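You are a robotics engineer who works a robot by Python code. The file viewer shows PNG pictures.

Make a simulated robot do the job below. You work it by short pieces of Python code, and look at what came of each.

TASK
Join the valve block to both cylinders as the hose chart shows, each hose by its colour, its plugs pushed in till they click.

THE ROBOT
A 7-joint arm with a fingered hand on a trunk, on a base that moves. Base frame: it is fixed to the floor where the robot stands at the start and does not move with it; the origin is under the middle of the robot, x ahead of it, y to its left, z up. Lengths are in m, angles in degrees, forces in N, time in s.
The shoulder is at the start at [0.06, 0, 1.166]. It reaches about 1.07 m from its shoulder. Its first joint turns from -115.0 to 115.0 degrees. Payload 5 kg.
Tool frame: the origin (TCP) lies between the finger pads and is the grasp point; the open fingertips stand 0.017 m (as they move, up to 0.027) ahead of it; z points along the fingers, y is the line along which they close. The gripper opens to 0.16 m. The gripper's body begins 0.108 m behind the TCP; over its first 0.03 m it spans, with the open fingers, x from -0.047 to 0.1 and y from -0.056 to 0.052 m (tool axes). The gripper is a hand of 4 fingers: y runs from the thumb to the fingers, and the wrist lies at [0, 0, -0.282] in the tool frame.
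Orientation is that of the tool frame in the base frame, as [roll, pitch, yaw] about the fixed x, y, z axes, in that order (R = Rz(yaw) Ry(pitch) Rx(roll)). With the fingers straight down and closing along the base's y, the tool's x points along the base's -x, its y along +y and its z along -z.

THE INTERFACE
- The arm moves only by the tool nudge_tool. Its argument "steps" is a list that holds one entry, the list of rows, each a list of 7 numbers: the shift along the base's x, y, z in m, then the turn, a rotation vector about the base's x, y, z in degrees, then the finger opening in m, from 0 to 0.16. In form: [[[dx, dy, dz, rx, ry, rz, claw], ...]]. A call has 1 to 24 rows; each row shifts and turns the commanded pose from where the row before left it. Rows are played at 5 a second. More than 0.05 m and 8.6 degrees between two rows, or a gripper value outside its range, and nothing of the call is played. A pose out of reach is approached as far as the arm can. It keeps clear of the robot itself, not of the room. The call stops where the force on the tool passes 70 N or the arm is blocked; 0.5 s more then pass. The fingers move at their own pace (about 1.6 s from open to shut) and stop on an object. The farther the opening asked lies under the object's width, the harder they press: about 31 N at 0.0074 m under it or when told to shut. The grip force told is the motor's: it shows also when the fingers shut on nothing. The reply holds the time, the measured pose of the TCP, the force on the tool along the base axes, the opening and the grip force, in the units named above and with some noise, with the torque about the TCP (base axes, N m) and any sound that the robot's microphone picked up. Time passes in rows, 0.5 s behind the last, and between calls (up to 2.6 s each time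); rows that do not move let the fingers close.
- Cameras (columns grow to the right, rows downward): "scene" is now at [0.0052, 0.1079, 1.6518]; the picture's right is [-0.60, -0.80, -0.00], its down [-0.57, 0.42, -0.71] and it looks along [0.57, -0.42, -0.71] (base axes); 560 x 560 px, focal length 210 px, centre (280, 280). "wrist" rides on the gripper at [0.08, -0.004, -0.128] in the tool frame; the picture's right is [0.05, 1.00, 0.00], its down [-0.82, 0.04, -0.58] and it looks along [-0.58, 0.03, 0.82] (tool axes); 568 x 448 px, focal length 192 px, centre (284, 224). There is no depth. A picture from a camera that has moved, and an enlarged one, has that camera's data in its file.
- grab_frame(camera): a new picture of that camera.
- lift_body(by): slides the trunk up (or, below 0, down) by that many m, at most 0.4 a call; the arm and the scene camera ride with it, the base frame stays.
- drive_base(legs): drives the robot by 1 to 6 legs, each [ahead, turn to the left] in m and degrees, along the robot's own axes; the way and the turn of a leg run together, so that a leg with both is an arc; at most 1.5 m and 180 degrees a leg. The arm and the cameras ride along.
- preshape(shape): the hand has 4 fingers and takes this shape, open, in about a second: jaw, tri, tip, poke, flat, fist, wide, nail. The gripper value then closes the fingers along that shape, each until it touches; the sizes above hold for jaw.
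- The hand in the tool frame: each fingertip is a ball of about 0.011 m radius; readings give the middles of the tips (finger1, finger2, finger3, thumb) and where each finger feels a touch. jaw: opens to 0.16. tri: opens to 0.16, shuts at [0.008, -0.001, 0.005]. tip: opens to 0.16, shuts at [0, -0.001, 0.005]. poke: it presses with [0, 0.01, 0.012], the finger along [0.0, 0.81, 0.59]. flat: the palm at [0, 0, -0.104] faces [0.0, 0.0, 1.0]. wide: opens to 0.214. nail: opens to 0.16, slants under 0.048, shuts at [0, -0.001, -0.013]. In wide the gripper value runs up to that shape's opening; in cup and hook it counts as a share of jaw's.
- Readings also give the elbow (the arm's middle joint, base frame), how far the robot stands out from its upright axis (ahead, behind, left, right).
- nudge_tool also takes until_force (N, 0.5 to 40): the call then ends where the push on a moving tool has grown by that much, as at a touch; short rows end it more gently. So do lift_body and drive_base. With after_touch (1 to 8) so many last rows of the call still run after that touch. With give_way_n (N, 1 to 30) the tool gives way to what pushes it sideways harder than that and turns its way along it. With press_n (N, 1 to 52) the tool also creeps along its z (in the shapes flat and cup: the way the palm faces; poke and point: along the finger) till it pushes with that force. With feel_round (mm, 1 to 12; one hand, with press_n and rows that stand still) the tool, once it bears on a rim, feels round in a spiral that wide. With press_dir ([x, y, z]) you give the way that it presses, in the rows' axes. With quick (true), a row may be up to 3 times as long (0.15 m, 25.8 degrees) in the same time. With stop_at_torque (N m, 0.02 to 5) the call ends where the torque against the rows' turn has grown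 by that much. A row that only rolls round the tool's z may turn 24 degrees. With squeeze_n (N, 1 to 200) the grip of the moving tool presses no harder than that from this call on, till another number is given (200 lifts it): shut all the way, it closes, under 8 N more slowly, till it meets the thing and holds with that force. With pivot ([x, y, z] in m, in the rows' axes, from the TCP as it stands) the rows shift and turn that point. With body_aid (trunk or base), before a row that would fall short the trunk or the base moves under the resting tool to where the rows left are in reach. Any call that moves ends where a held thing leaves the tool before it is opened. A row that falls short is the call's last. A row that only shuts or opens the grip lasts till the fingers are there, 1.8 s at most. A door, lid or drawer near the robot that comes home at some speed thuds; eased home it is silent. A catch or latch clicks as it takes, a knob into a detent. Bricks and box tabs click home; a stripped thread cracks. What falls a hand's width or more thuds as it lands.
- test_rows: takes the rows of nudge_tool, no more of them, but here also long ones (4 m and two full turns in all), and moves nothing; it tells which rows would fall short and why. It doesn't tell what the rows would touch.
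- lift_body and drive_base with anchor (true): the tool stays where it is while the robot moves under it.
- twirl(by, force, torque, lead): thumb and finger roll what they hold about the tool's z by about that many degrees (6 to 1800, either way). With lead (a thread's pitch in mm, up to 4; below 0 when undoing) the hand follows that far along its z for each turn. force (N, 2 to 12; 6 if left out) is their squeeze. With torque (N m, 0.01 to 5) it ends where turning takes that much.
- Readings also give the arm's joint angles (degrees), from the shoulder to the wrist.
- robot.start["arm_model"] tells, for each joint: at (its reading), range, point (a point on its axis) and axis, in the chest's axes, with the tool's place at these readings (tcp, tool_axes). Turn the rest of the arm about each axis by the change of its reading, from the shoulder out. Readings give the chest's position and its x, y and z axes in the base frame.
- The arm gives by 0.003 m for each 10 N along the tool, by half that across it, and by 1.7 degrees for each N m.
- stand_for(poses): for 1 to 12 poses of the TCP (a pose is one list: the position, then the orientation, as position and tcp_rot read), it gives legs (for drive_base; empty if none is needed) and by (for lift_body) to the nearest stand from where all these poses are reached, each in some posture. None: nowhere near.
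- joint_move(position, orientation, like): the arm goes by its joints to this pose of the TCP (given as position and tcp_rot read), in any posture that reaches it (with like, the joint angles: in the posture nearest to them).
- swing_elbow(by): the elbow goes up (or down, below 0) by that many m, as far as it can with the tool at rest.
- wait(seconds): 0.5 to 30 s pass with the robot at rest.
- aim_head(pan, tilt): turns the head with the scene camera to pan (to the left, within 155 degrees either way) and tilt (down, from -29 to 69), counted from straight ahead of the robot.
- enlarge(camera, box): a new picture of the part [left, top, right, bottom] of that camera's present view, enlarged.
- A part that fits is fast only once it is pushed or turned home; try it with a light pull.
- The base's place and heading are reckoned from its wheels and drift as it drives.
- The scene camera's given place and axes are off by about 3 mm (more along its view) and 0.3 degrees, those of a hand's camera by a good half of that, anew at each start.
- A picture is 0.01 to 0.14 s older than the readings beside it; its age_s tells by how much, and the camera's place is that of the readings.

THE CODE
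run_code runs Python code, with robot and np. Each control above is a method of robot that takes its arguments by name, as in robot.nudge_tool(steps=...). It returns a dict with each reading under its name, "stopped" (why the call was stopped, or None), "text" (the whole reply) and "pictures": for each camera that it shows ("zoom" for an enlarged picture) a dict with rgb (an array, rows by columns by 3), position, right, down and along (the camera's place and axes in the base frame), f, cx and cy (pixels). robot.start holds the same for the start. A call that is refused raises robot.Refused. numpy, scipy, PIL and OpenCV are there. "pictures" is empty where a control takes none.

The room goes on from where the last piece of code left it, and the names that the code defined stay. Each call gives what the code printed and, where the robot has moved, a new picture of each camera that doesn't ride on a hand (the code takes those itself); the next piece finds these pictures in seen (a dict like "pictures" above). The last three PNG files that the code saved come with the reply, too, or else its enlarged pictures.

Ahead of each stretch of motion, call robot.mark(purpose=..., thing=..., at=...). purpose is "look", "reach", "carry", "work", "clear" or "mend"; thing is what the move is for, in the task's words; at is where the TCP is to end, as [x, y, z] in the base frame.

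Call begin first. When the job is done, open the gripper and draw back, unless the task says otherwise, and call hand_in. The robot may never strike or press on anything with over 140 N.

Request:
begin()

```text
The code runs in /workdir/runs/start0.
clock: 0.0
position: [0.2345, -0.4941, 1.2238]
tcp_rot: [179.9, -0.1, -180.0]
ft_force: [-0.2, 0.1, 0.0]
moment: [0.01, -0.02, 0.02]
finger_gap: 0.1599
finger_force: 0.0
shape: jaw
fingertips: [[0.0297, 0.0903, 0.0071], [-0.0004, 0.0901, 0.0069], [-0.0299, 0.0897, 0.0068], [0.0005, -0.0919, 0.0034]]
joint angles: [20.6, 25.4, -68.4, 86.5, -7.8, 101.4, 149.1]
elbow: [0.2144, -0.098, 1.5108]
trunk travel left (down, up): [-0.775, 0.215]
robot x, y, heading: [0.0009, 0.0025, -0.0]
stands out: [0.302, 0.302, 0.345, 0.6]
chest position: [-0.0013, -0.0006, 1.165]
chest axes: [[1.0, 0.0, 0.0], [0.0, 1.0, 0.0001], [0.0, -0.0001, 1.0]]
head pan, tilt: [-36.7, 45.1]
at 0 s; pictures: scene
```

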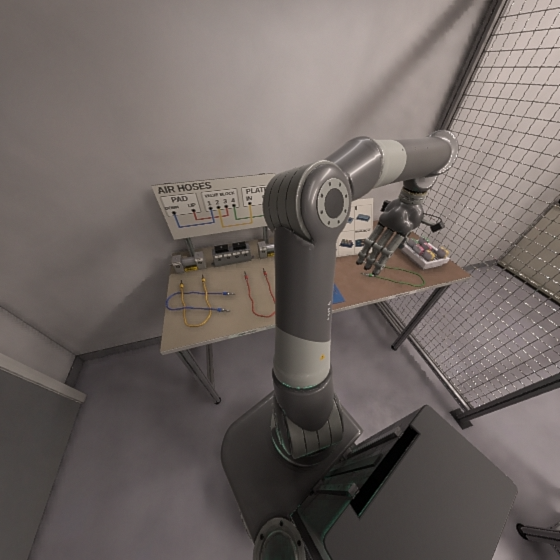

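```python
from PIL import Image
print(robot.start.keys())
print(robot.start['arm_model'])
s=robot.start['pictures']['scene']
print({k:v for k,v in s.items() if k!='rgb'})
r=robot.enlarge(camera='scene',box=[145,165,285,265])
print(r['text'])
r=robot.enlarge(camera='scene',box=[155,230,295,350])
r=robot.enlarge(camera='scene',box=[325,185,485,315])
```

```text
dict_keys(['stopped', 'text', 'clock', 'position', 'tcp_rot', 'ft_force', 'moment', 'finger_gap', 'finger_force', 'shape', 'fingertips', 'joint angles', 'elbow', 'trunk travel left (down, up)', 'robot x, y, heading', 'stands out', 'chest position', 'chest axes', 'head pan, tilt', 'pictures', 'arm_model'])
{'at': [20.61, 25.36, -68.37, 86.47, -7.81, 101.36, 149.11], 'range': [[-112.0, 112.0], [-18.0, 155.0], [-147.0, 147.0], [2.0, 147.0], [-164.0, 164.0], [-164.0, 164.0], [-172.0, 172.0]], 'point': [[0.06, 0.0001, -0.0999], [0.06, 0.0001, 0.0001], [0.1065, -0.0174, 0.1049], [0.2145, -0.0972, 0.3434], [0.2315, -0.2259, 0.3667], [0.234, -0.4918, 0.3394], [0.234, -0.4919, 0.2694]], 'axis': [[0.0, -0.0001, -1.0], [0.3519, 0.936, -0.0001], [0.4009, -0.1507, 0.9036], [0.916, 0.0494, -0.3981], [0.0094, -0.9947, -0.1019], [0.7433, -0.4446, -0.4999], [0.0001, -0.0005, -1.0]], 'slides': [False, False, False, False, False, False, False], 'tcp': [0.234, -0.492, 0.0577], 'tool_axes': [[-1.0, -0.0003, -0.0001], [-0.0003, 1.0, -0.0005], [0.0001, -0.0005, -1.0]]}
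{'position': array([0.0052, 0.1079, 1.6518]), 'right': array([-5.975e-01, -8.019e-01, -1.000e-04]), 'down': array([-0.568 ,  0.4233, -0.7059]), 'along': array([ 0.566 , -0.4217, -0.7084]), 'f': 210.5, 'cx': 280.0, 'cy': 280.0, 'age_s': 0.105}
4.00 times; it has an f, cx and cy of its own
at 0 s; pictures: 002_zoom.png, 003_zoom.png, 004_zoom.png
```

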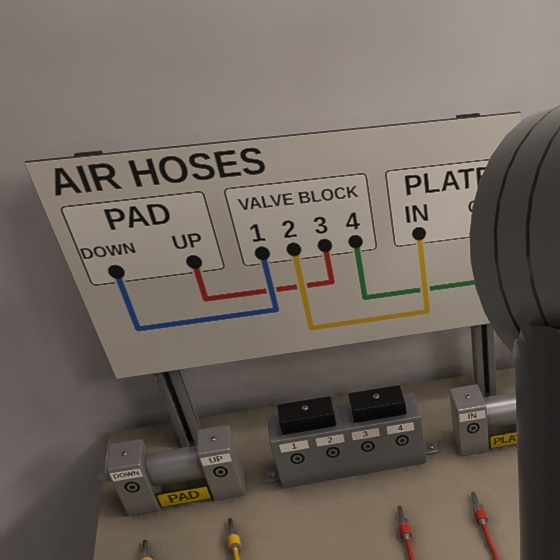

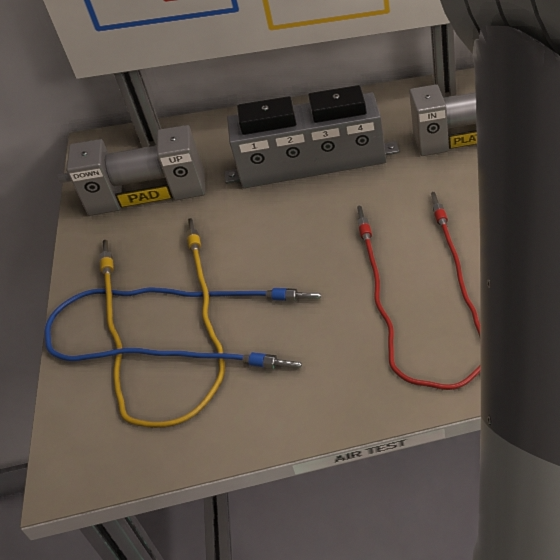

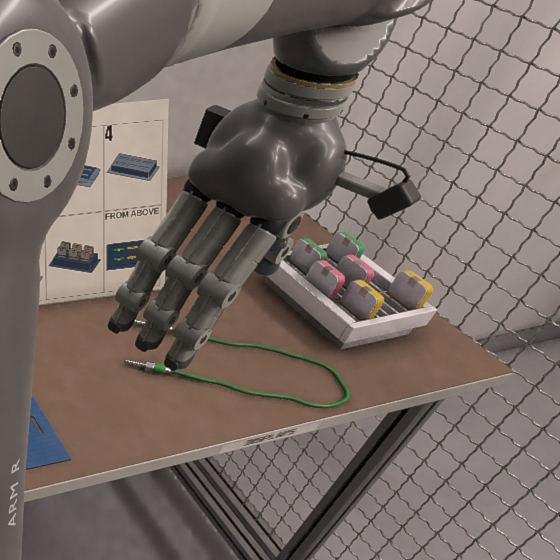

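```python
w0=robot.grab_frame(camera='wrist')
p=w0['pictures']['wrist']; print({k:v for k,v in p.items() if k!='rgb'})
Image.fromarray(p['rgb']).resize((1136,896),Image.LANCZOS).save('w.png')
z1=robot.enlarge(camera='scene',box=[165,235,225,295])['pictures']['zoom']
Image.fromarray(z1['rgb']).save('z1.png')
z2=robot.enlarge(camera='scene',box=[195,275,255,335])['pictures']['zoom']
Image.fromarray(z2['rgb']).save('z2.png')
print({k:v for k,v in z2.items() if k!='rgb'})
```

```text
{'position': array([ 0.1539, -0.4969,  1.352 ]), 'right': array([-5.180e-02,  9.986e-01, -7.000e-04]), 'down': array([0.8161, 0.0427, 0.5763]), 'along': array([ 0.5756,  0.0292, -0.8173]), 'f': 192.1, 'cx': 284.0, 'cy': 224.0, 'age_s': 0.115}
{'position': array([0.0052, 0.1079, 1.6518]), 'right': array([-5.975e-01, -8.019e-01, -1.000e-04]), 'down': array([-0.568 ,  0.4233, -0.7059]), 'along': array([ 0.566 , -0.4217, -0.7084]), 'f': 1964.8, 'cx': 793.3, 'cy': 46.7, 'age_s': 0.105}
at 0 s; pictures: w.png, z1.png, z2.png
```

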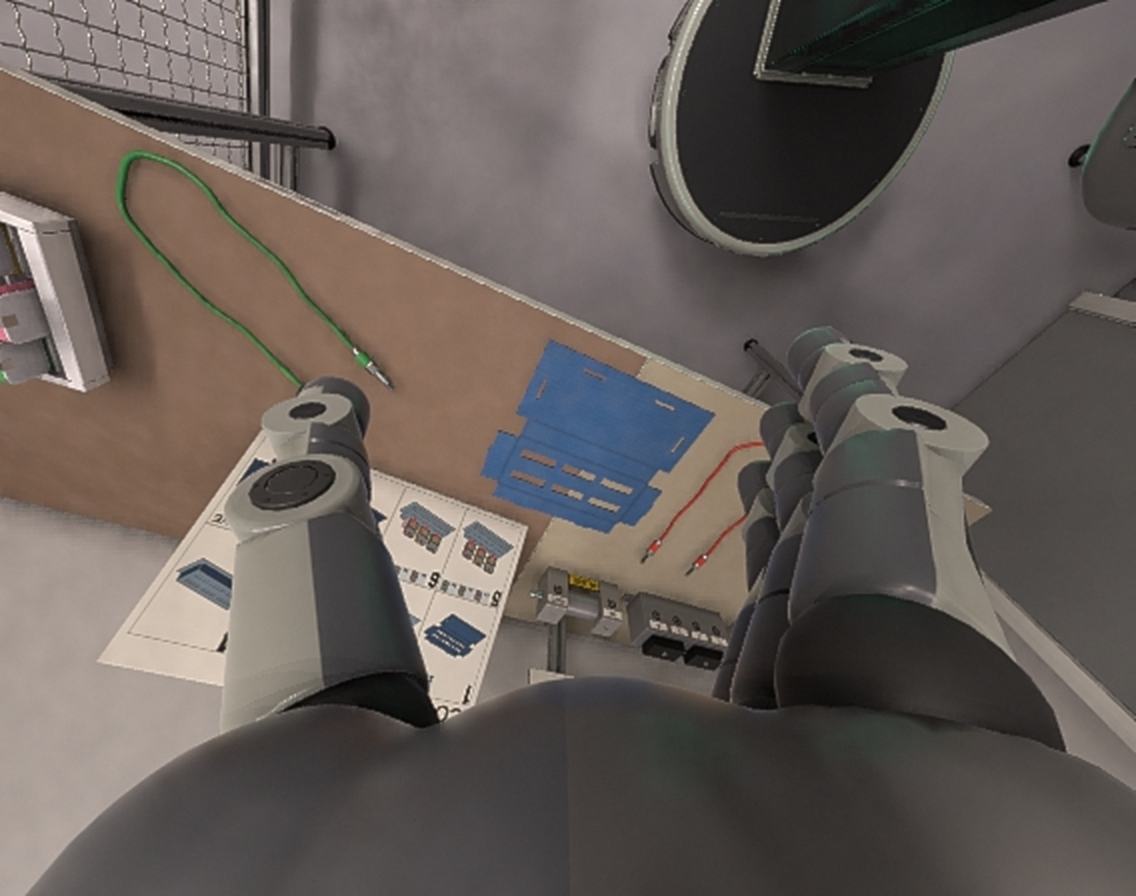

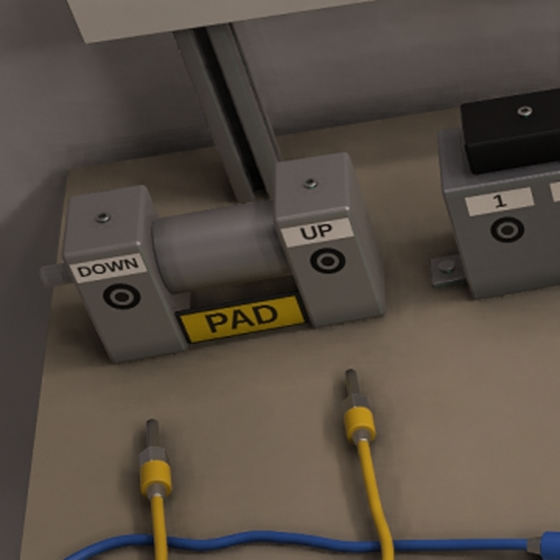

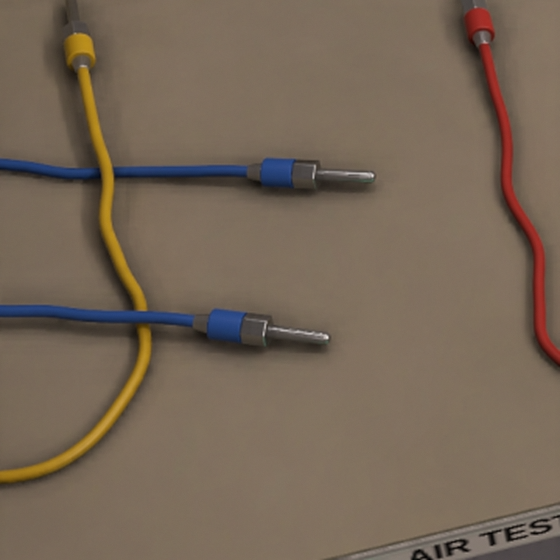

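```python
import cv2
from scipy.spatial.transform import Rotation as Rot
np.set_printoptions(precision=4,suppress=True,linewidth=150)
P={}
def zoom(cam,box,name):
    p=robot.enlarge(camera=cam,box=list(box))['pictures']['zoom']
    P[name]=p
    Image.fromarray(p['rgb']).save(name+'.png')
    return p
def ray(p,u,v):
    d=np.array(p['along'])+np.array(p['right'])*(u-p['cx'])/p['f']+np.array(p['down'])*(v-p['cy'])/p['f']
    return np.array(p['position']),d/np.linalg.norm(d)
def onz(p,u,v,z):
    o,d=ray(p,u,v); return o+d*(z-o[2])/d[2]
def proj(p,X):
    d=np.array(X)-np.array(p['position'])
    M=np.array([p['right'],p['down'],p['along']]).T
    a=np.linalg.solve(M,d)
    return np.array([p['cx']+p['f']*a[0]/a[2],p['cy']+p['f']*a[1]/a[2]])
def tri(*obs):
    A=np.zeros((3,3));b=np.zeros(3);rs=[]
    for p,u,v in obs:
        o,d=ray(p,u,v);M=np.eye(3)-np.outer(d,d);A+=M;b+=M@o;rs.append((o,M))
    X=np.linalg.solve(A,b)
    return X,[round(float(np.linalg.norm(M@(X-o))),4) for o,M in rs]
zoom('wrist',[300,255,380,335],'wa')
zoom('scene',[205,232,280,307],'sa')
zoom('wrist',[255,265,325,335],'wb')
```

```text
at 0 s; pictures: wa.png, sa.png, wb.png
```

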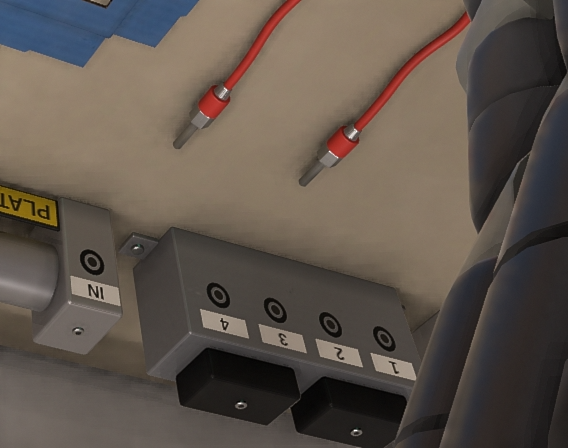

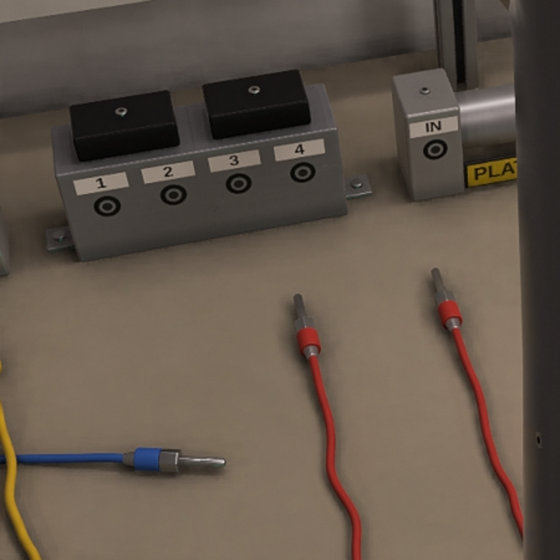

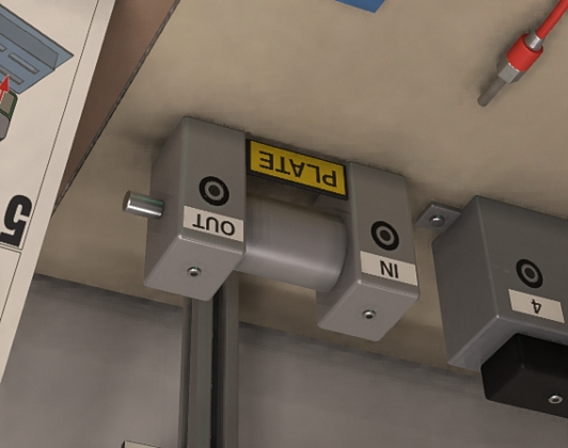

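```python
wa,sa,wb=P['wa'],P['sa'],P['wb']
pts={'1':((384,338),(107,206)),'2':((329,324.5),(173.5,194.5)),'3':((274.5,310),(238.5,183.5)),'4':((218,295),(302,172)),'IN':((92,261.5),(435.5,149)),
'redtipL':((303,184),(297.5,295)),'redtipR':((177,147),(435,270)),'redL':((343,143),(308.5,340)),'redR':((213.5,103),(450,313)),'screwIN':((78,331),(424.5,91)),'screw':((137,248),(357,184)),'corner':((174,228),(346,213))}
T={}
for k,(a,b) in pts.items():
    X,e=tri((wa,*a),(sa,*b));T[k]=X;print(k,X,e)
print(T['1']-T['4'])
zoom('scene',[236,180,296,240],'chart')
```

```text
1 [ 0.9035 -0.1542  0.9235] [0.0029, 0.0029]
2 [ 0.8875 -0.1989  0.9233] [0.0026, 0.0026]
3 [ 0.87   -0.2428  0.9238] [0.0025, 0.0025]
4 [ 0.8534 -0.2868  0.9239] [0.0027, 0.0027]
IN [ 0.8165 -0.3805  0.9248] [0.0027, 0.0027]
redtipL [ 0.7772 -0.2341  0.8858] [0.0028, 0.0028]
redtipR [ 0.7416 -0.328   0.8857] [0.0023, 0.0023]
redL [ 0.7326 -0.2172  0.8856] [0.0029, 0.0029]
redR [ 0.697  -0.3114  0.8856] [0.0026, 0.0026]
screwIN [ 0.8425 -0.39    0.9592] [0.0023, 0.0023]
screw [ 0.8655 -0.3371  0.8807] [0.0027, 0.0027]
corner [ 0.8422 -0.3129  0.879 ] [0.0028, 0.0028]
[ 0.05    0.1326 -0.0004]
at 0 s; pictures: chart.png
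```

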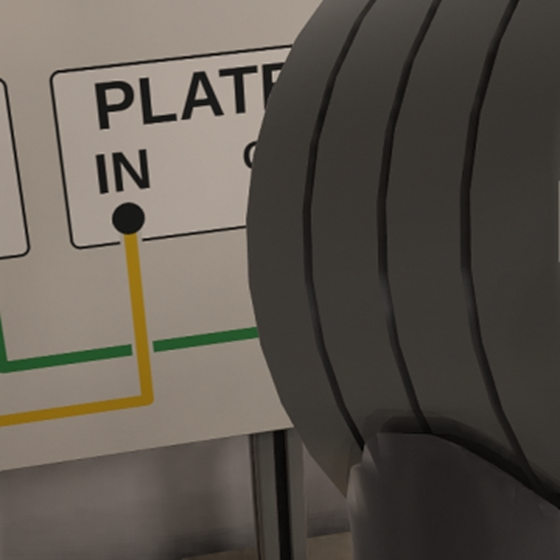

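```python
zoom('scene',[155,230,295,370],'s_left')
zoom('scene',[325,205,485,365],'s_right')
zoom('wrist',[0,20,284,244],'w_l')
zoom('wrist',[220,140,460,330],'w_r')
zoom('scene',[165,235,225,295],'z1')
YAW=-20.7
def Rz(a):
    a=np.radians(a);return np.array([[np.cos(a),-np.sin(a),0],[np.sin(a),np.cos(a),0],[0,0,1]])
def toB(X): return Rz(-YAW)@np.array(X)
def toW(X): return Rz(YAW)@np.array(X)
def ortho(p,z,ur,vr,res=0.001):
    us=np.arange(ur[1],ur[0],-res);vs=np.arange(vr[1],vr[0],-res)
    V,U=np.meshgrid(vs,us)
    X=np.stack([U,V,np.full_like(U,z)],-1)@Rz(YAW).T-np.array(p['position'])
    M=np.linalg.inv(np.array([p['right'],p['down'],p['along']]).T)
    a=X@M.T
    mx=(p['cx']+p['f']*a[...,0]/a[...,2]-0.5).astype(np.float32);my=(p['cy']+p['f']*a[...,1]/a[...,2]-0.5).astype(np.float32)
    mx[a[...,2]<=0]=-10
    return cv2.remap(np.ascontiguousarray(p['rgb']),mx,my,cv2.INTER_CUBIC)
def grid(im,ur,vr,res,step=0.1):
    im=im.copy()
    for u in np.arange(np.ceil(ur[0]/step)*step,ur[1],step):
        y=int(round((ur[1]-u)/res));cv2.line(im,(0,y),(im.shape[1],y),(255,255,255),1);cv2.putText(im,'%.2f'%u,(2,y-2),0,0.4,(255,255,0),1)
    for v in np.arange(np.ceil(vr[0]/step)*step,vr[1],step):
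        x=int(round((vr[1]-v)/res));cv2.line(im,(x,0),(x,im.shape[0]),(255,255,255),1);cv2.putText(im,'%.2f'%v,(x+2,12),0,0.4,(255,255,0),1)
    return im
ur=(0.35,1.1);vr=(-1.1,0.6)
a=ortho(P['s_left'],0.882,ur,vr,0.0012);b=ortho(P['s_right'],0.882,ur,vr,0.0012)
c=ortho(P['w_l'],0.882,ur,vr,0.0012);d=ortho(P['w_r'],0.882,ur,vr,0.0012)
Image.fromarray(grid(np.maximum(a,b),ur,vr,0.0012)).save('o1.png')
Image.fromarray(grid(np.maximum(c,d),ur,vr,0.0012)).save('o2.png')
for k in T: print(k,toB(T[k]))
```

```text
1 [0.8996 0.1751 0.9235]
2 [0.9005 0.1276 0.9233]
3 [0.8997 0.0804 0.9238]
4 [0.8997 0.0334 0.9239]
IN [ 0.8983 -0.0673  0.9248]
redtipL [0.8098 0.0558 0.8858]
redtipR [ 0.8096 -0.0447  0.8857]
redL [0.7621 0.0558 0.8856]
redR [ 0.7621 -0.0449  0.8856]
screwIN [ 0.926  -0.067   0.9592]
screw [ 0.9288 -0.0094  0.8807]
corner [0.8984 0.005  0.879 ]
at 0 s; pictures: z1.png, o1.png, o2.png
```

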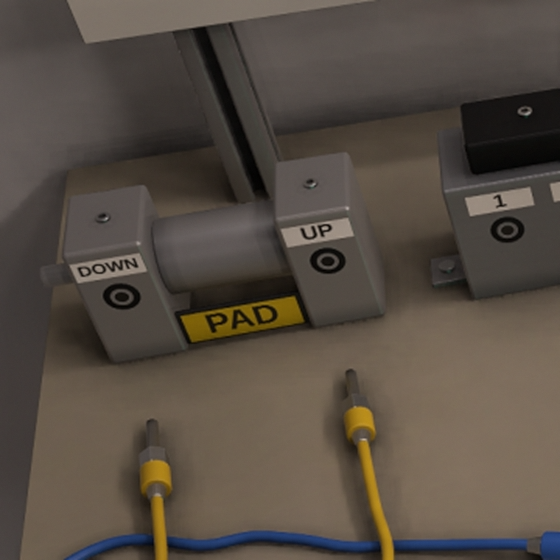

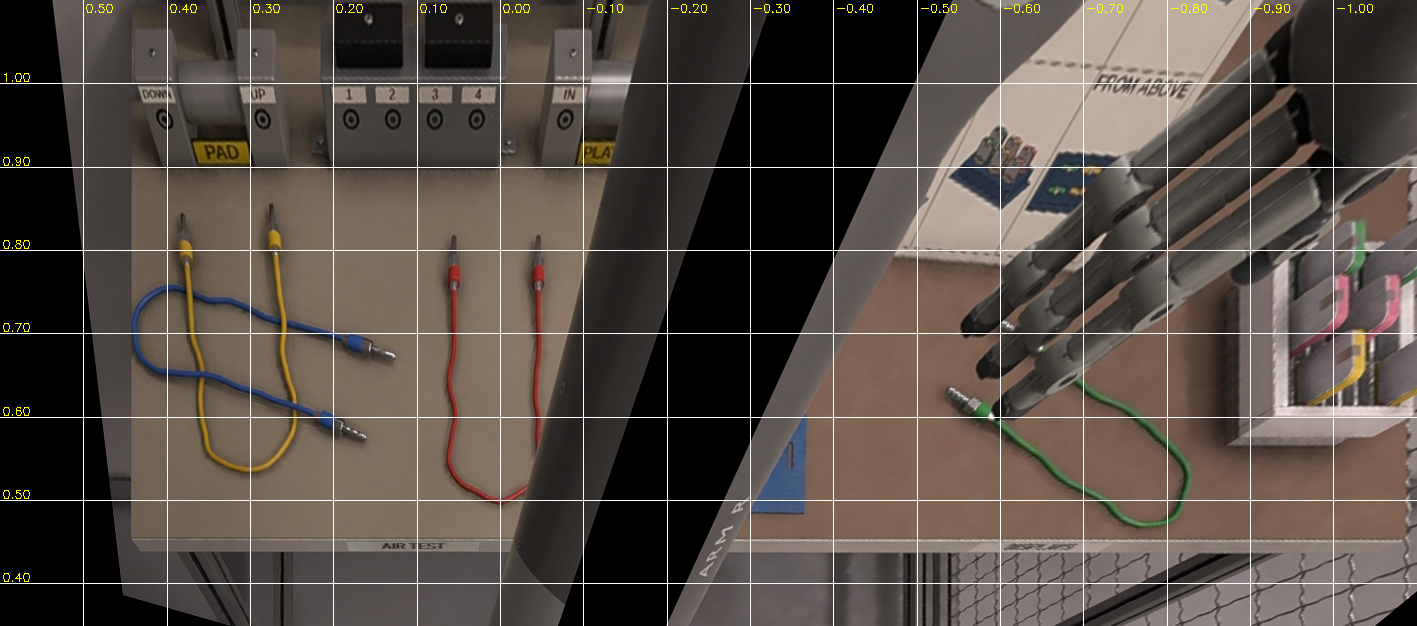

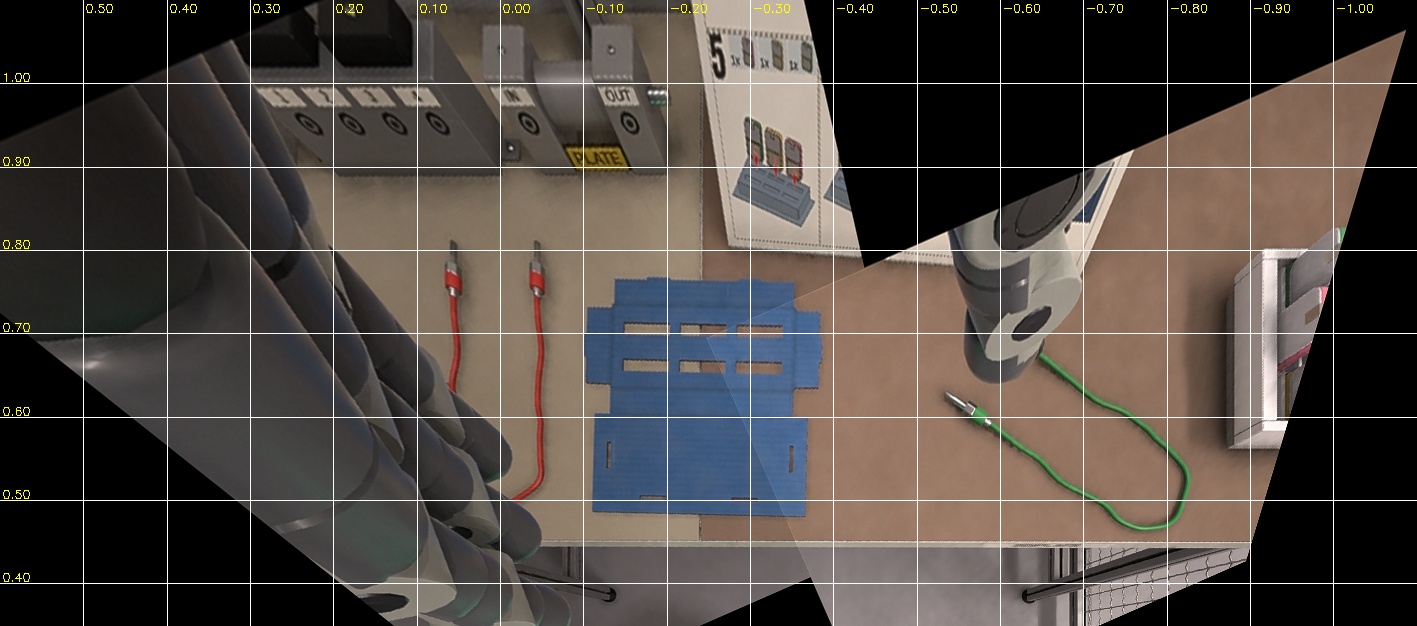

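```python
robot.mark(purpose='reach',thing='hose plug',at=[0.2345,-0.4941,1.2238])
r=robot.preshape(shape='tip')
print(r['text'])
p=robot.grab_frame(camera='wrist')['pictures']['wrist']
Image.fromarray(p['rgb']).resize((1136,896),Image.LANCZOS).save('w.png')
zoom('scene',[345,180,455,290],'hand')
```

```text
clock: 0.9
position: [0.2345, -0.4941, 1.2238]
tcp_rot: [179.9, -0.1, -180.0]
ft_force: [0.0, -0.1, 0.8]
moment: [0.02, 0.02, 0.0]
finger_gap: 0.1599
finger_force: 0.1
shape: tip
fingertips: [[0.0301, 0.124, -0.0138], [-0.0004, 0.0901, 0.0069], [-0.03, 0.1242, -0.0139], [0.0006, -0.0931, 0.0042]]
joint angles: [20.6, 25.4, -68.4, 86.5, -7.8, 101.4, 149.1]
elbow: [0.2144, -0.098, 1.5108]
trunk travel left (down, up): [-0.775, 0.215]
robot x, y, heading: [0.0009, 0.0025, -0.0]
stands out: [0.302, 0.302, 0.345, 0.601]
chest position: [-0.0013, -0.0006, 1.165]
chest axes: [[1.0, 0.0, 0.0], [0.0, 1.0, 0.0001], [0.0, -0.0001, 1.0]]
head pan, tilt: [-36.7, 45.1]
at 1 s; pictures: scene, w.png, hand.png
```

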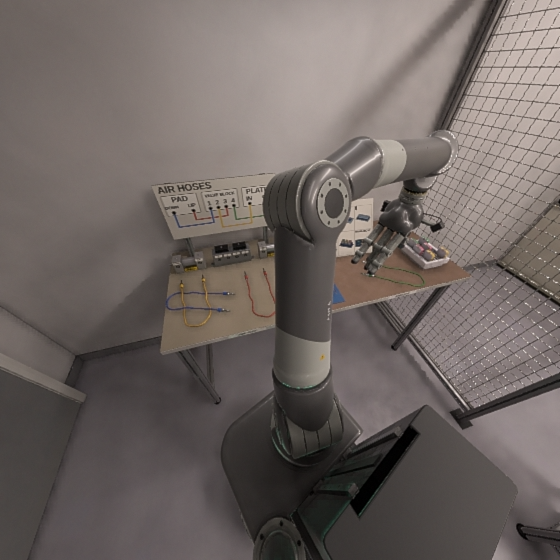

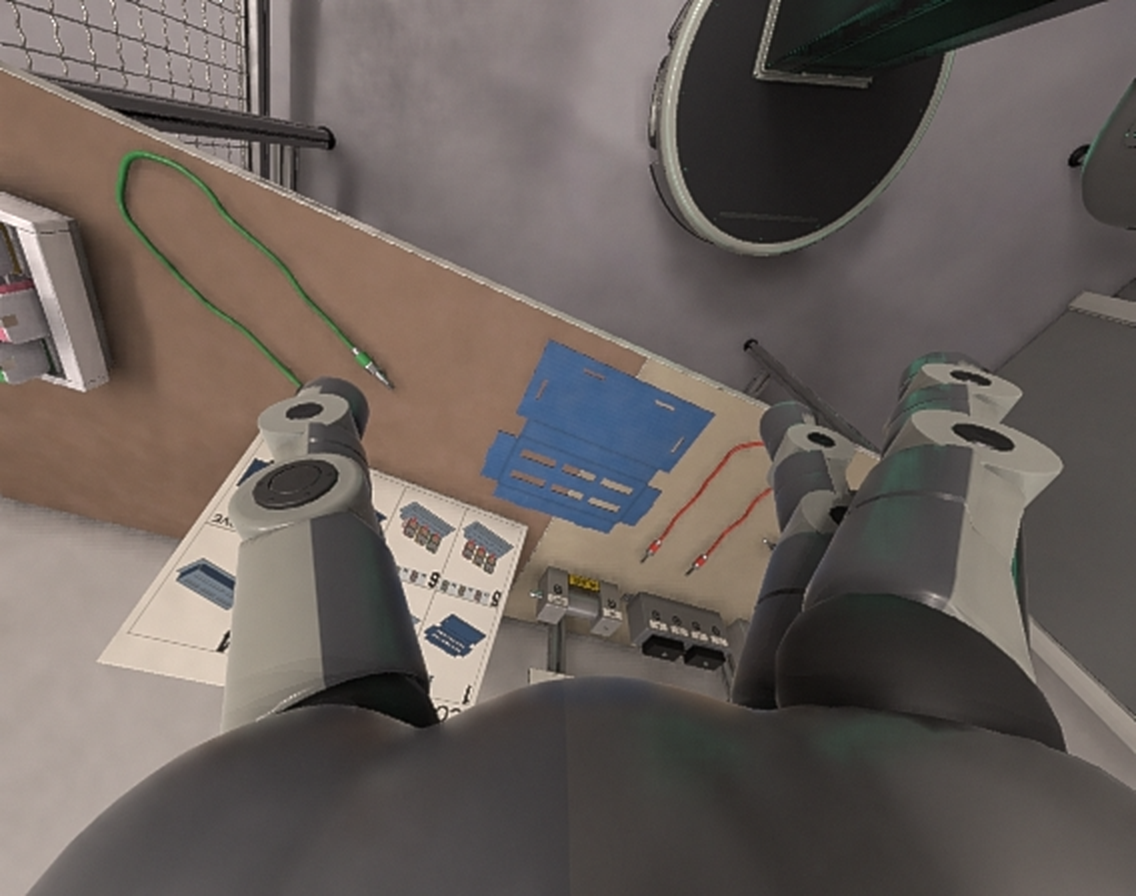

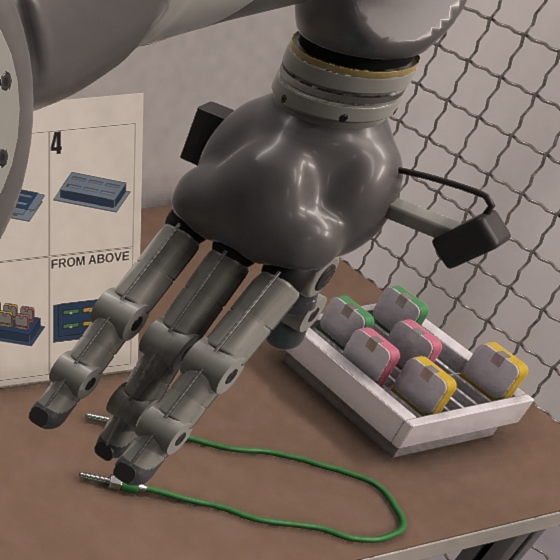

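```python
zoom('wrist',[30,200,290,405],'w_card')
zoom('scene',[320,185,410,275],'s_card')
zoom('scene',[350,245,400,295],'s_green')
```

```text
at 1 s; pictures: w_card.png, s_card.png, s_green.png
```

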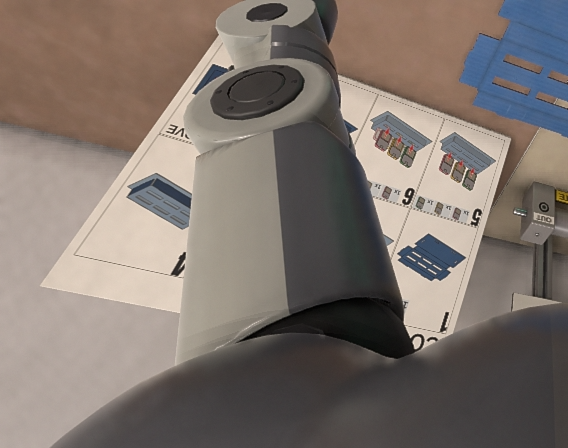

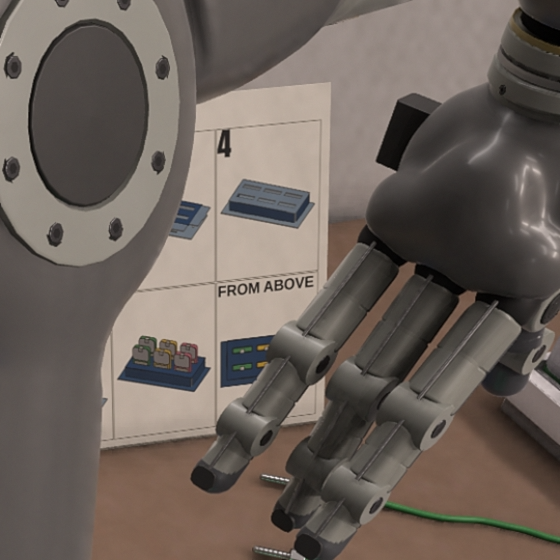

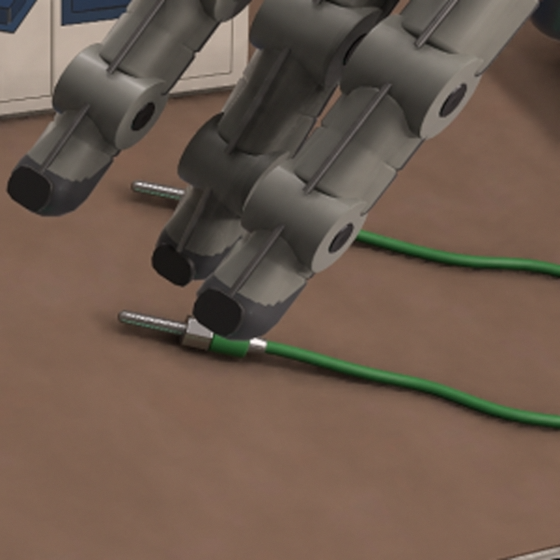

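```python
X,e=tri((P['w_card'],39,286),(P['s_card'],330,82));print('card top right',toB(X),e)
print('card BL',toB(onz(P['w_card'],511,137,0.878)),'BR',toB(onz(P['s_card'],322,421,0.878)),toB(onz(P['w_card'],218,38,0.878)))
print('green tips',toB(onz(P['s_green'],120,317,0.8857)),toB(onz(P['s_green'],231,343,0.8857)),toB(onz(P['s_green'],133,187,0.8857)))
def onu(p,a,b,u):
    o,d=ray(p,a,b);o=toB(o);d=toB(d);return o+d*(u-o[0])/d[0]
for k,uv in {'DOWN':(121,296),'UP':(328,261),'1':(507,229)}.items(): print(k,onu(P['z1'],*uv,0.8995))
for k,uv in {'OUT':(214,191),'IN':(385,235),'4':(529,273)}.items(): print(k,onu(P['wb'],*uv,0.8995))
AM=robot.start['arm_model']
q_at=np.array(AM['at']);AX=np.array(AM['axis']);AX/=np.linalg.norm(AX,axis=1)[:,None];PT=np.array(AM['point']);RNG=np.array(AM['range'])
R0=np.array(AM['tool_axes']).T;p0=np.array(AM['tcp'])
def fk(q):
    R=np.eye(3);t=np.zeros(3);pts=[]
    for i in range(7):
        pts.append(R@PT[i]+t)
        Ri=Rot.from_rotvec(AX[i]*np.radians(q[i]-q_at[i])).as_matrix()
        t=R@(PT[i]-Ri@PT[i])+t;R=R@Ri
    return R@p0+t,R@R0,pts
def toolR(yaw,tilt,roll=0):
    # bench frame; plug axis = +u turned by yaw; tilt leans the hand back; roll>0 lifts the finger side
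    B=np.diag([-1.,1,-1])
    return Rz(yaw)@Rot.from_euler('x',roll,degrees=True).as_matrix()@Rot.from_euler('y',-tilt,degrees=True).as_matrix()@B
print(toolR(0,28,15))
PINCH=np.array([0,-0.001,0.005])
def poseW(pinchB,RB):
    R=Rz(YAW)@RB; return toW(pinchB)-R@PINCH,R
def pose6(p,R): return [float(x) for x in p]+[float(x) for x in Rot.from_matrix(R).as_euler('xyz',degrees=True)]
G={'gF':((0.68,-0.635,0.889),53),'gN':((0.60,-0.575,0.889),53),'yL':((0.795,0.378,0.889),5),'yR':((0.808,0.271,0.889),5),'bF':((0.685,0.175,0.889),-110),'bN':((0.595,0.207,0.889),-115),'rL':((0.762,0.056,0.889),0)}
poses=[pose6(*poseW(np.array(p),toolR(y,28,2))) for p,y in G.values()]+[pose6(*poseW(np.array([0.885,v,0.924]),toolR(0,28,15))) for v in (0.385,-0.174)]
print(robot.stand_for(poses=poses)['text'])
print(robot.stand_for(poses=poses[2:])['text'])
```

```text
card top right [ 0.9318 -0.7138  1.1413] [0.0005, 0.0005]
card BL [ 0.8069 -0.2743  0.878 ] BR [ 0.7783 -0.6987  0.878 ] [ 0.7867 -0.7025  0.878 ]
green tips [ 0.6308 -0.533   0.8857] [ 0.6007 -0.5735  0.8857] [ 0.7133 -0.5902  0.8857]
DOWN [0.8995 0.3856 0.9276]
UP [0.8995 0.2747 0.927 ]
1 [0.8995 0.1749 0.9277]
OUT [ 0.8995 -0.1766  0.9213]
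IN [ 0.8995 -0.0653  0.9206]
4 [0.8995 0.035  0.9205]
[[-0.8829  0.      0.4695]
 [ 0.1215  0.9659  0.2285]
 [-0.4535  0.2588 -0.8529]]
legs: [[0.0, -53.1], [0.375, 0.0], [0.0, 53.1]]
by: 0.0
legs: [[0.0, -26.6], [0.1677, 0.0], [0.0, 26.6]]
by: 0.0
at 1 s; pictures: scene
```

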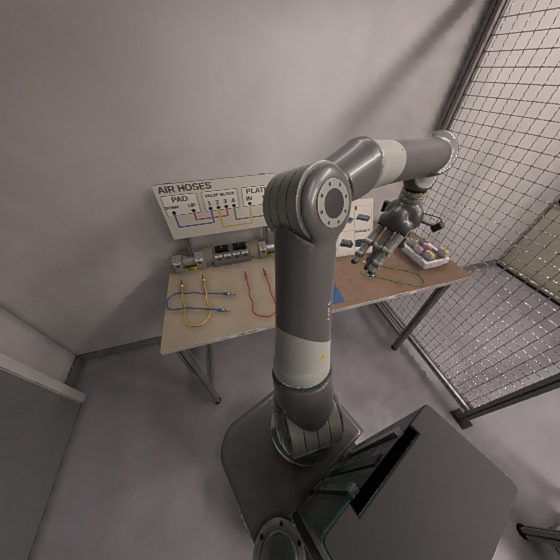

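```python
s=seen['scene']
for k,uv in {'legL':(217,402),'legR':(395,348),'fence foot':(460,418),'stool':(520,528)}.items(): print(k,toB(onz(s,*uv,0.0)))
w=robot.grab_frame(camera='wrist')['pictures']['wrist']
for k,uv in {'legL':(375,172),'legR':(165,69)}.items(): print(k,toB(onz(w,*uv,0.0)))
from scipy.optimize import least_squares
def ik(p,R,q0,w=0.002,qref=None):
    qref=q0 if qref is None else qref
    def f(q):
        pp,RR,pts=fk(q)
        return np.r_[(pp-p)*100,Rot.from_matrix(RR@R.T).as_rotvec()*30,w*(q-qref)]
    r=least_squares(f,np.clip(q0,RNG[:,0]+1,RNG[:,1]-1),bounds=(RNG[:,0],RNG[:,1]))
    pp,RR,_=fk(r.x)
    return r.x,np.linalg.norm(pp-p),np.degrees(np.linalg.norm(Rot.from_matrix(RR@R.T).as_rotvec()))
def chestpose(pinchB,RB,stand,h=1.165):
    Rc=Rz(stand[2]);c=np.array([stand[0],stand[1],h])
    return Rc.T@(pinchB-RB@PINCH-c),Rc.T@RB
seq=[('gF',G['gF'][0],toolR(53,28,2)),('gN',G['gN'][0],toolR(53,28,2)),('OUT',(0.885,-0.176,0.924),toolR(0,28,12)),('rR',(0.762,-0.045,0.889),toolR(0,28,2)),('yL',G['yL'][0],toolR(5,28,2)),('DOWN',(0.885,0.385,0.924),toolR(0,28,12)),('mid',(0.75,0.2,0.95),toolR(-55,28,2)),('bF',G['bF'][0],toolR(-110,28,2)),('bN',G['bN'][0],toolR(-115,28,2))]
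for stand in [(0.2,-0.15,0),(0.25,-0.06,0),(0.25,-0.12,0)]:
    print(stand);q=q_at.copy()
    for k,p,R in seq:
        q,e1,e2=ik(*chestpose(np.array(p),R,stand),q);print('  ',k,q.round(0),round(e1,4),round(e2,2))
zoom('scene',[150,320,290,460],'floor')
```

```text
legL [0.5082 0.4078 0.    ]
legR [ 0.5101 -1.0554  0.    ]
fence foot [-0.0381 -1.1504  0.    ]
stool [-0.5028 -1.0348  0.    ]
legL [ 0.5077  0.3895 -0.    ]
legR [ 0.502  -1.0445  0.    ]
(0.2, -0.15, 0)
   gF [ 43.  62. -31.  68.  23.  95. 104.] 0.0 0.0
   gN [ 41.  51. -32.  92.  26.  85.  97.] 0.0 0.0
   OUT [ -46.  105. -101.  113.   86.  127.  172.] 0.0001 0.04
   rR [ -66.  143. -119.  133.   70.  164.  172.] 0.0106 2.59
   yL [ -75.  120. -129.  100.   61.  164.  172.] 0.1408 29.14
   DOWN [ -67.  113. -125.   95.   68.  164.  172.] 0.171 32.44
   mid [ -77.  111. -122.  127.   27.  164.  172.] 0.1967 45.39
   bF [ -65.   99. -103.  147.   17.  164.  172.] 0.3196 69.1
   bN [ -66.   98. -107.  147.    2.  164.  172.] 0.3479 69.01
(0.25, -0.06, 0)
   gF [ 55.  71. -31.  46.  16. 108. 101.] 0.0 0.0
   gN [ 52.  58. -32.  76.  20.  96.  92.] 0.0 0.0
   OUT [ -9.  35. -35. 118.  72.  44. 172.] 0.0 0.0
   rR [-52.  34. -53. 144. 115.  33. 152.] 0.0 0.0
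   yL [-62.  41. -15. 103. 155. -21. 170.] 0.0 0.0
   DOWN [-46.  42.  -5.  94. 161. -20. 162.] 0.0 0.0
   mid [-51.  21. -26. 132. 164.  -8. 172.] 0.0821 28.69
   bF [ 12.  42.  18. 147. 164.  34. 172.] 0.1674 55.45
   bN [ 14.  60.  24. 147. 164.  49. 172.] 0.1953 57.55
(0.25, -0.12, 0)
   gF [ 48.  62. -31.  67.  21.  97. 100.] 0.0 0.0
   gN [ 47.  52. -32.  90.  23.  87.  92.] 0.0 0.0
   OUT [-29.  40. -51. 121.  80.  51. 172.] 0.0 0.01
   rR [-69.  42. -62. 143. 110.  36. 169.] 0.0 0.0
   yL [-63.  46. -13.  93. 160. -28. 171.] 0.0 0.0
   DOWN [-49.  47.  -5.  84. 164. -26. 165.] 0.0 0.0
   mid [-48.  23. -18. 128. 164.  -8. 172.] 0.0911 33.41
   bF [ 10.  48.  23. 147. 164.  44. 172.] 0.1725 59.84
   bN [  8.  70.  30. 147. 164.  66. 172.] 0.1904 61.59
at 1 s; pictures: floor.png
```

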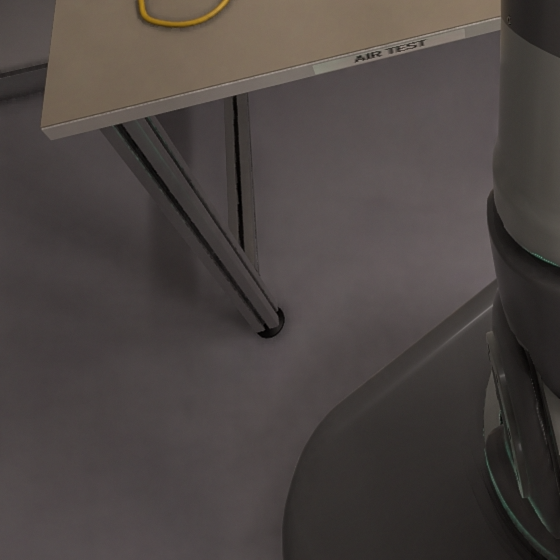

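```python
# frames at zero-change; analytic IK over the elbow's swivel
SH=PT[1].copy();EL=PT[3].copy();WR=p0-R0[:,2]*0.282
print('L1',np.linalg.norm(EL-SH),'L2',np.linalg.norm(WR-EL),WR,PT[5])
L1=np.linalg.norm(EL-SH);L2=np.linalg.norm(WR-EL)
def rv(a,t): return Rot.from_rotvec(a*t).as_matrix()
def sub1(a,p,q):
    p=p-a*(a@p);q=q-a*(a@q);return np.arctan2(a@np.cross(p,q),p@q)
def sub2(a1,a2,p,q):
    c=a1@a2;al=(c*(a2@p)-a1@q)/(c*c-1);be=(c*(a1@q)-a2@p)/(c*c-1);n=np.cross(a1,a2)
    g=(p@p-al*al-be*be-2*al*be*c)/(n@n)
    if g<0: return []
    out=[]
    for s in (1,-1):
        z=al*a1+be*a2+s*np.sqrt(g)*n;out.append((sub1(a1,z,q),sub1(a2,p,z)))
    return out
def wrap(x): return (x+180)%360-180
def ika(p,R,sw):
    w=p-R[:,2]*0.282;d=w-SH;D=np.linalg.norm(d)
    if D>L1+L2-1e-4: return []
    n=d/D;a=(L1**2-L2**2+D*D)/(2*D);h=np.sqrt(L1**2-a*a)
    up=np.array([0,0,1.])-n*n[2];up/=np.linalg.norm(up)
    e=SH+n*a+h*(rv(n,np.radians(sw))@up)
    u=(e-SH)/L1;f=(w-e)/L2;u0=(EL-SH)/L1;f0=(WR-EL)/L2
    t4=np.arccos(u@f)-np.arccos(u0@f0);out=[]
    for t1,t2 in sub2(AX[0],AX[1],u0,u):
        R12=rv(AX[0],t1)@rv(AX[1],t2)
        t3=sub1(AX[2],rv(AX[3],t4)@f0,R12.T@f)
        R4=R12@rv(AX[2],t3)@rv(AX[3],t4);M=R4.T@R@R0.T
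        for t5,t6 in sub2(AX[4],AX[5],AX[6],M@AX[6]):
            M7=(rv(AX[4],t5)@rv(AX[5],t6)).T@M
            t7=sub1(AX[6],np.array([1.,0,0]),M7@np.array([1.,0,0]))
            q=wrap(q_at+np.degrees([t1,t2,t3,t4,t5,t6,t7]))
            if q[1]>0: out.append(q)
    return out
stand=(0.22,-0.10,0)
for k,p,R in seq:
    print(k)
    for sw in (-40,0,40):
        print('   ',sw,[q.round(0).astype(int).tolist() for q in ika(*chestpose(np.array(p),R,stand),sw)])
```

```text
L1 0.38883470781297286 L2 0.39515638331708625 [ 0.234  -0.4919  0.3397] [ 0.234  -0.4918  0.3394]
gF
    -40 [[43, 72, -46, 56, -80, -108, -14], [43, 72, -46, 56, 30, 108, 96]]
    0 [[58, 67, -7, 56, -122, -88, -12], [58, 67, -7, 56, 7, 88, 117]]
    40 [[73, 72, 34, 56, -165, -80, 7], [73, 72, 34, 56, -30, 80, 141]]
gN
    -40 [[37, 63, -48, 83, -85, -101, -33], [37, 63, -48, 83, 32, 101, 85]]
    0 [[61, 54, -5, 83, -127, -74, -26], [61, 54, -5, 83, 11, 74, 113]]
    40 [[86, 63, 41, 83, -175, -66, 4], [86, 63, 41, 83, -31, 66, 148]]
OUT
    -40 [[-32, 50, -59, 115, -67, -61, 25], [-32, 50, -59, 115, 80, 61, 172]]
    0 [[6, 35, -6, 115, -97, -22, 16], [6, 35, -6, 115, 72, 22, -176]]
    40 [[48, 50, 51, 115, 101, -21, 160], [48, 50, 51, 115, -90, 21, -30]]
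rR
    -40 [[-65, 46, -63, 138, -54, -41, 12], [-65, 46, -63, 138, 105, 41, 171]]
    0 [[-19, 27, -6, 138, 14, -15, -82], [-19, 27, -6, 138, -173, 15, 90]]
    40 [[36, 46, 57, 138, 74, -49, -141], [36, 46, 57, 138, -131, 49, 14]]
yL
    -40 [[-85, 60, -50, 92, -125, -31, 114], [-85, 60, -50, 92, 39, 31, -82]]
    0 [[-57, 49, -5, 92, 145, -28, -176], [-57, 49, -5, 92, -49, 28, -11]]
    40 [[-28, 60, 43, 92, 109, -60, -143], [-28, 60, 43, 92, -104, 60, 5]]
DOWN
    -40 [[-74, 61, -50, 82, -113, -36, 110], [-74, 61, -50, 82, 49, 36, -88]]
    0 [[-49, 51, -6, 82, 162, -24, 166], [-49, 51, -6, 82, -30, 24, -26]]
    40 [[-24, 61, 41, 82, 110, -50, -151], [-24, 61, 41, 82, -96, 50, 3]]
mid
    -40 [[-87, 52, -56, 100, -148, -57, -168], [-87, 52, -56, 100, 2, 57, -18]]
    0 [[-55, 39, -6, 100, 165, -60, -127], [-55, 39, -6, 100, -47, 60, 21]]
    40 [[-19, 52, 48, 100, 139, -88, -91], [-19, 52, 48, 100, -93, 88, 37]]
bF
    -40 [[-77, 60, -50, 92, -130, -83, -115], [-77, 60, -50, 92, 3, 83, 18]]
    0 [[-49, 49, -5, 92, -169, -76, -87], [-49, 49, -5, 92, -31, 76, 51]]
    40 [[-20, 60, 43, 92, 162, -92, -51], [-20, 60, 43, 92, -73, 92, 74]]
bN
    -40 [[-87, 57, -51, 99, -125, -84, -106], [-87, 57, -51, 99, 7, 84, 25]]
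    0 [[-57, 46, -5, 99, -164, -73, -78], [-57, 46, -5, 99, -25, 73, 61]]
    40 [[-25, 57, 44, 99, 165, -87, -40], [-25, 57, 44, 99, -66, 87, 89]]
at 1 s; pictures: none, as the robot has not moved
```

```python
for z in (1.03,0.95):
    print(z,[onz(s,*uv,z)[:2].round(3).tolist() for uv in [(272,392),(226,433),(222,460),(240,520),(335,395),(361,430),(305,440)]])
TILT=20
seq=[('gF',G['gF'][0],toolR(53,TILT,0)),('gN',G['gN'][0],toolR(53,TILT,0)),('gmid',(0.72,-0.38,0.98),toolR(25,TILT,5)),('OUT',(0.885,-0.176,0.924),toolR(0,TILT,13)),('preOUT',(0.80,-0.176,0.94),toolR(0,TILT,13)),('rR',(0.762,-0.045,0.889),toolR(0,TILT,0)),('yL',G['yL'][0],toolR(5,TILT,0)),('DOWN',(0.885,0.385,0.924),toolR(0,TILT,13)),('bF',G['bF'][0],toolR(-110,TILT,0)),('bN',G['bN'][0],toolR(-115,TILT,0))]
for stand,h in [((0.2,-0.1,0),1.165),((0.2,-0.1,0),1.03),((0.18,-0.13,0),1.05)]:
    print(stand,h)
    for k,p,R in seq:
        print('   %6s'%k,[[q.round(0).astype(int).tolist() for q in ika(*chestpose(np.array(p),R,stand,h),sw) if q[5]>0] for sw in (-20,0,25)])
```

```text
1.03 [[0.17, 0.013], [0.161, 0.154], [0.121, 0.184], [0.018, 0.195], [0.062, -0.12], [-0.03, -0.112], [0.037, 0.01]]
0.95 [[0.191, 0.0], [0.181, 0.16], [0.136, 0.194], [0.02, 0.207], [0.069, -0.149], [-0.035, -0.141], [0.041, -0.002]]
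(0.2, -0.1, 0) 1.165
       gF [[[45, 65, -27, 61, 21, 86, 113]], [[54, 63, -7, 61, 6, 77, 124]], [[65, 66, 20, 61, -19, 72, 141]]]
       gN [[[42, 53, -29, 87, 26, 75, 105]], [[56, 50, -5, 87, 11, 64, 121]], [[75, 54, 25, 87, -17, 57, 145]]]
     gmid [[[7, 34, -42, 109, 36, 66, 149]], [[32, 29, -8, 109, 23, 51, 167]], [[64, 36, 36, 109, -11, 40, -159]]]
      OUT [[[-14, 42, -34, 104, 55, 48, -164]], [[6, 39, -6, 104, 38, 32, -146]], [[32, 44, 30, 104, -19, 22, -93]]]
   preOUT [[[-20, 34, -42, 119, 60, 47, -173]], [[7, 28, -7, 119, 47, 29, -156]], [[42, 36, 37, 119, -22, 16, -88]]]
       rR [[[-46, 34, -41, 129, 74, 19, -156]], [[-18, 29, -6, 129, -30, 4, -49]], [[19, 37, 38, 129, -100, 29, 0]]]
       yL [[[-67, 55, -29, 82, 6, 39, -64]], [[-54, 53, -6, 82, -28, 38, -40]], [[-37, 57, 24, 82, -68, 49, -18]]]
     DOWN [[[-57, 57, -29, 72, 24, 40, -78]], [[-45, 55, -6, 72, -7, 34, -55]], [[-31, 59, 23, 72, -52, 39, -27]]]
       bF [[[-62, 49, -30, 94, -5, 69, 29]], [[-46, 46, -5, 94, -25, 67, 48]], [[-25, 51, 27, 94, -53, 73, 67]]]
       bN [[[-73, 45, -32, 103, 0, 68, 39]], [[-54, 42, -5, 103, -19, 64, 59]], [[-30, 47, 29, 103, -48, 68, 81]]]
(0.2, -0.1, 0) 1.03
       gF [[[44, 56, -30, 57, 11, 101, 112]], [[53, 54, -8, 57, -2, 93, 123]], [[64, 57, 20, 57, -23, 87, 138]]]
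       gN [[[39, 42, -35, 84, 14, 91, 106]], [[55, 39, -8, 84, 2, 80, 121]], [[76, 44, 28, 84, -20, 73, 142]]]
     gmid [[[-2, 24, -54, 101, 20, 83, 155]], [[27, 19, -14, 101, 10, 70, 172]], [[68, 27, 42, 101, -14, 59, -162]]]
      OUT [[[-20, 32, -44, 99, 36, 61, -152]], [[3, 27, -10, 99, 20, 47, -134]], [[35, 34, 35, 99, -17, 39, -100]]]
   preOUT [[[-35, 22, -61, 114, 35, 61, -157]], [[-1, 15, -16, 114, 22, 46, -138]], [[50, 25, 48, 114, -16, 35, -99]]]
       rR [[[-68, 21, -68, 126, 27, 35, -123]], [[-30, 12, -19, 126, -7, 28, -85]], [[32, 24, 54, 126, -64, 36, -37]]]
       yL [[[-69, 45, -33, 78, -1, 55, -70]], [[-55, 43, -8, 78, -26, 53, -52]], [[-36, 47, 26, 78, -60, 61, -33]]]
     DOWN [[[-58, 49, -32, 67, 13, 55, -77]], [[-46, 47, -8, 67, -10, 51, -61]], [[-31, 50, 23, 67, -45, 53, -40]]]
       bF [[[-67, 38, -37, 91, -15, 87, 22]], [[-48, 35, -8, 91, -30, 85, 38]], [[-23, 40, 30, 91, -53, 89, 56]]]
       bN [[[-80, 34, -42, 100, -11, 87, 33]], [[-57, 29, -9, 100, -25, 83, 50]], [[-26, 36, 34, 100, -47, 85, 71]]]
(0.18, -0.13, 0) 1.05
       gF [[[40, 54, -30, 64, 15, 95, 114]], [[50, 53, -8, 64, 1, 86, 127]], [[63, 55, 22, 64, -21, 80, 144]]]
       gN [[[34, 42, -35, 89, 18, 86, 108]], [[52, 38, -7, 89, 5, 74, 124]], [[74, 43, 29, 89, -18, 67, 147]]]
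     gmid [[[-6, 25, -54, 103, 23, 78, 158]], [[23, 19, -13, 103, 12, 65, 176]], [[64, 28, 42, 103, -13, 54, -156]]]
      OUT [[[-21, 34, -41, 98, 38, 58, -149]], [[1, 30, -9, 98, 21, 44, -130]], [[30, 36, 34, 98, -19, 37, -95]]]
   preOUT [[[-35, 25, -56, 113, 39, 57, -154]], [[-2, 18, -13, 113, 24, 42, -134]], [[43, 28, 45, 113, -19, 32, -92]]]
       rR [[[-62, 24, -58, 122, 28, 33, -118]], [[-28, 17, -13, 122, -10, 25, -78]], [[22, 28, 47, 122, -67, 36, -31]]]
       yL [[[-66, 51, -31, 69, -2, 57, -69]], [[-54, 49, -7, 69, -26, 56, -53]], [[-40, 53, 23, 69, -59, 62, -36]]]
     DOWN [[[-55, 56, -30, 57, 12, 58, -75]], [[-46, 54, -9, 57, -11, 54, -61]], [[-35, 57, 20, 57, -44, 56, -44]]]
       bF [[[-63, 44, -34, 84, -14, 89, 23]], [[-47, 41, -7, 84, -30, 86, 38]], [[-27, 45, 27, 84, -53, 90, 55]]]
       bN [[[-75, 39, -37, 93, -11, 87, 34]], [[-56, 36, -8, 93, -25, 83, 50]], [[-31, 41, 30, 93, -48, 86, 70]]]
at 1 s; pictures: none, as the robot has not moved
```

```python
robot.mark(purpose='reach',thing='yellow hose plug',at=[float(x) for x in toW([0.808,0.271,0.89])])
r=robot.drive_base(legs=[[0,-26],[0.16,0]]);print(r['stopped'],r['robot x, y, heading'])
r=robot.lift_body(by=-0.1);print(r['stopped'])
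r=robot.aim_head(pan=3,tilt=45);print(r['text'])
```

```text
None [0.1465, -0.0724, -25.8]
None
clock: 7.3
position: [0.1468, -0.6154, 1.1228]
tcp_rot: [180.0, -0.1, 154.3]
ft_force: [0.2, 0.2, -1.3]
moment: [0.01, 0.01, 0.03]
finger_gap: 0.1599
finger_force: 0.1
shape: tip
fingertips: [[0.0297, 0.1234, -0.0133], [-0.0003, 0.0903, 0.0055], [-0.0305, 0.1231, -0.0128], [0.0006, -0.0931, 0.0042]]
joint angles: [20.5, 25.4, -68.4, 86.5, -7.8, 101.4, 149.1]
elbow: [0.2999, -0.2521, 1.4091]
trunk travel left (down, up): [-0.675, 0.315]
robot x, y, heading: [0.1464, -0.0724, -25.8]
stands out: [0.302, 0.302, 0.345, 0.6]
chest position: [0.1483, -0.071, 1.0664]
chest axes: [[0.9008, -0.4342, 0.0], [0.4342, 0.9008, 0.0001], [0.0, -0.0001, 1.0]]
head pan, tilt: [2.9, 45.1]
at 7 s; pictures: scene
```

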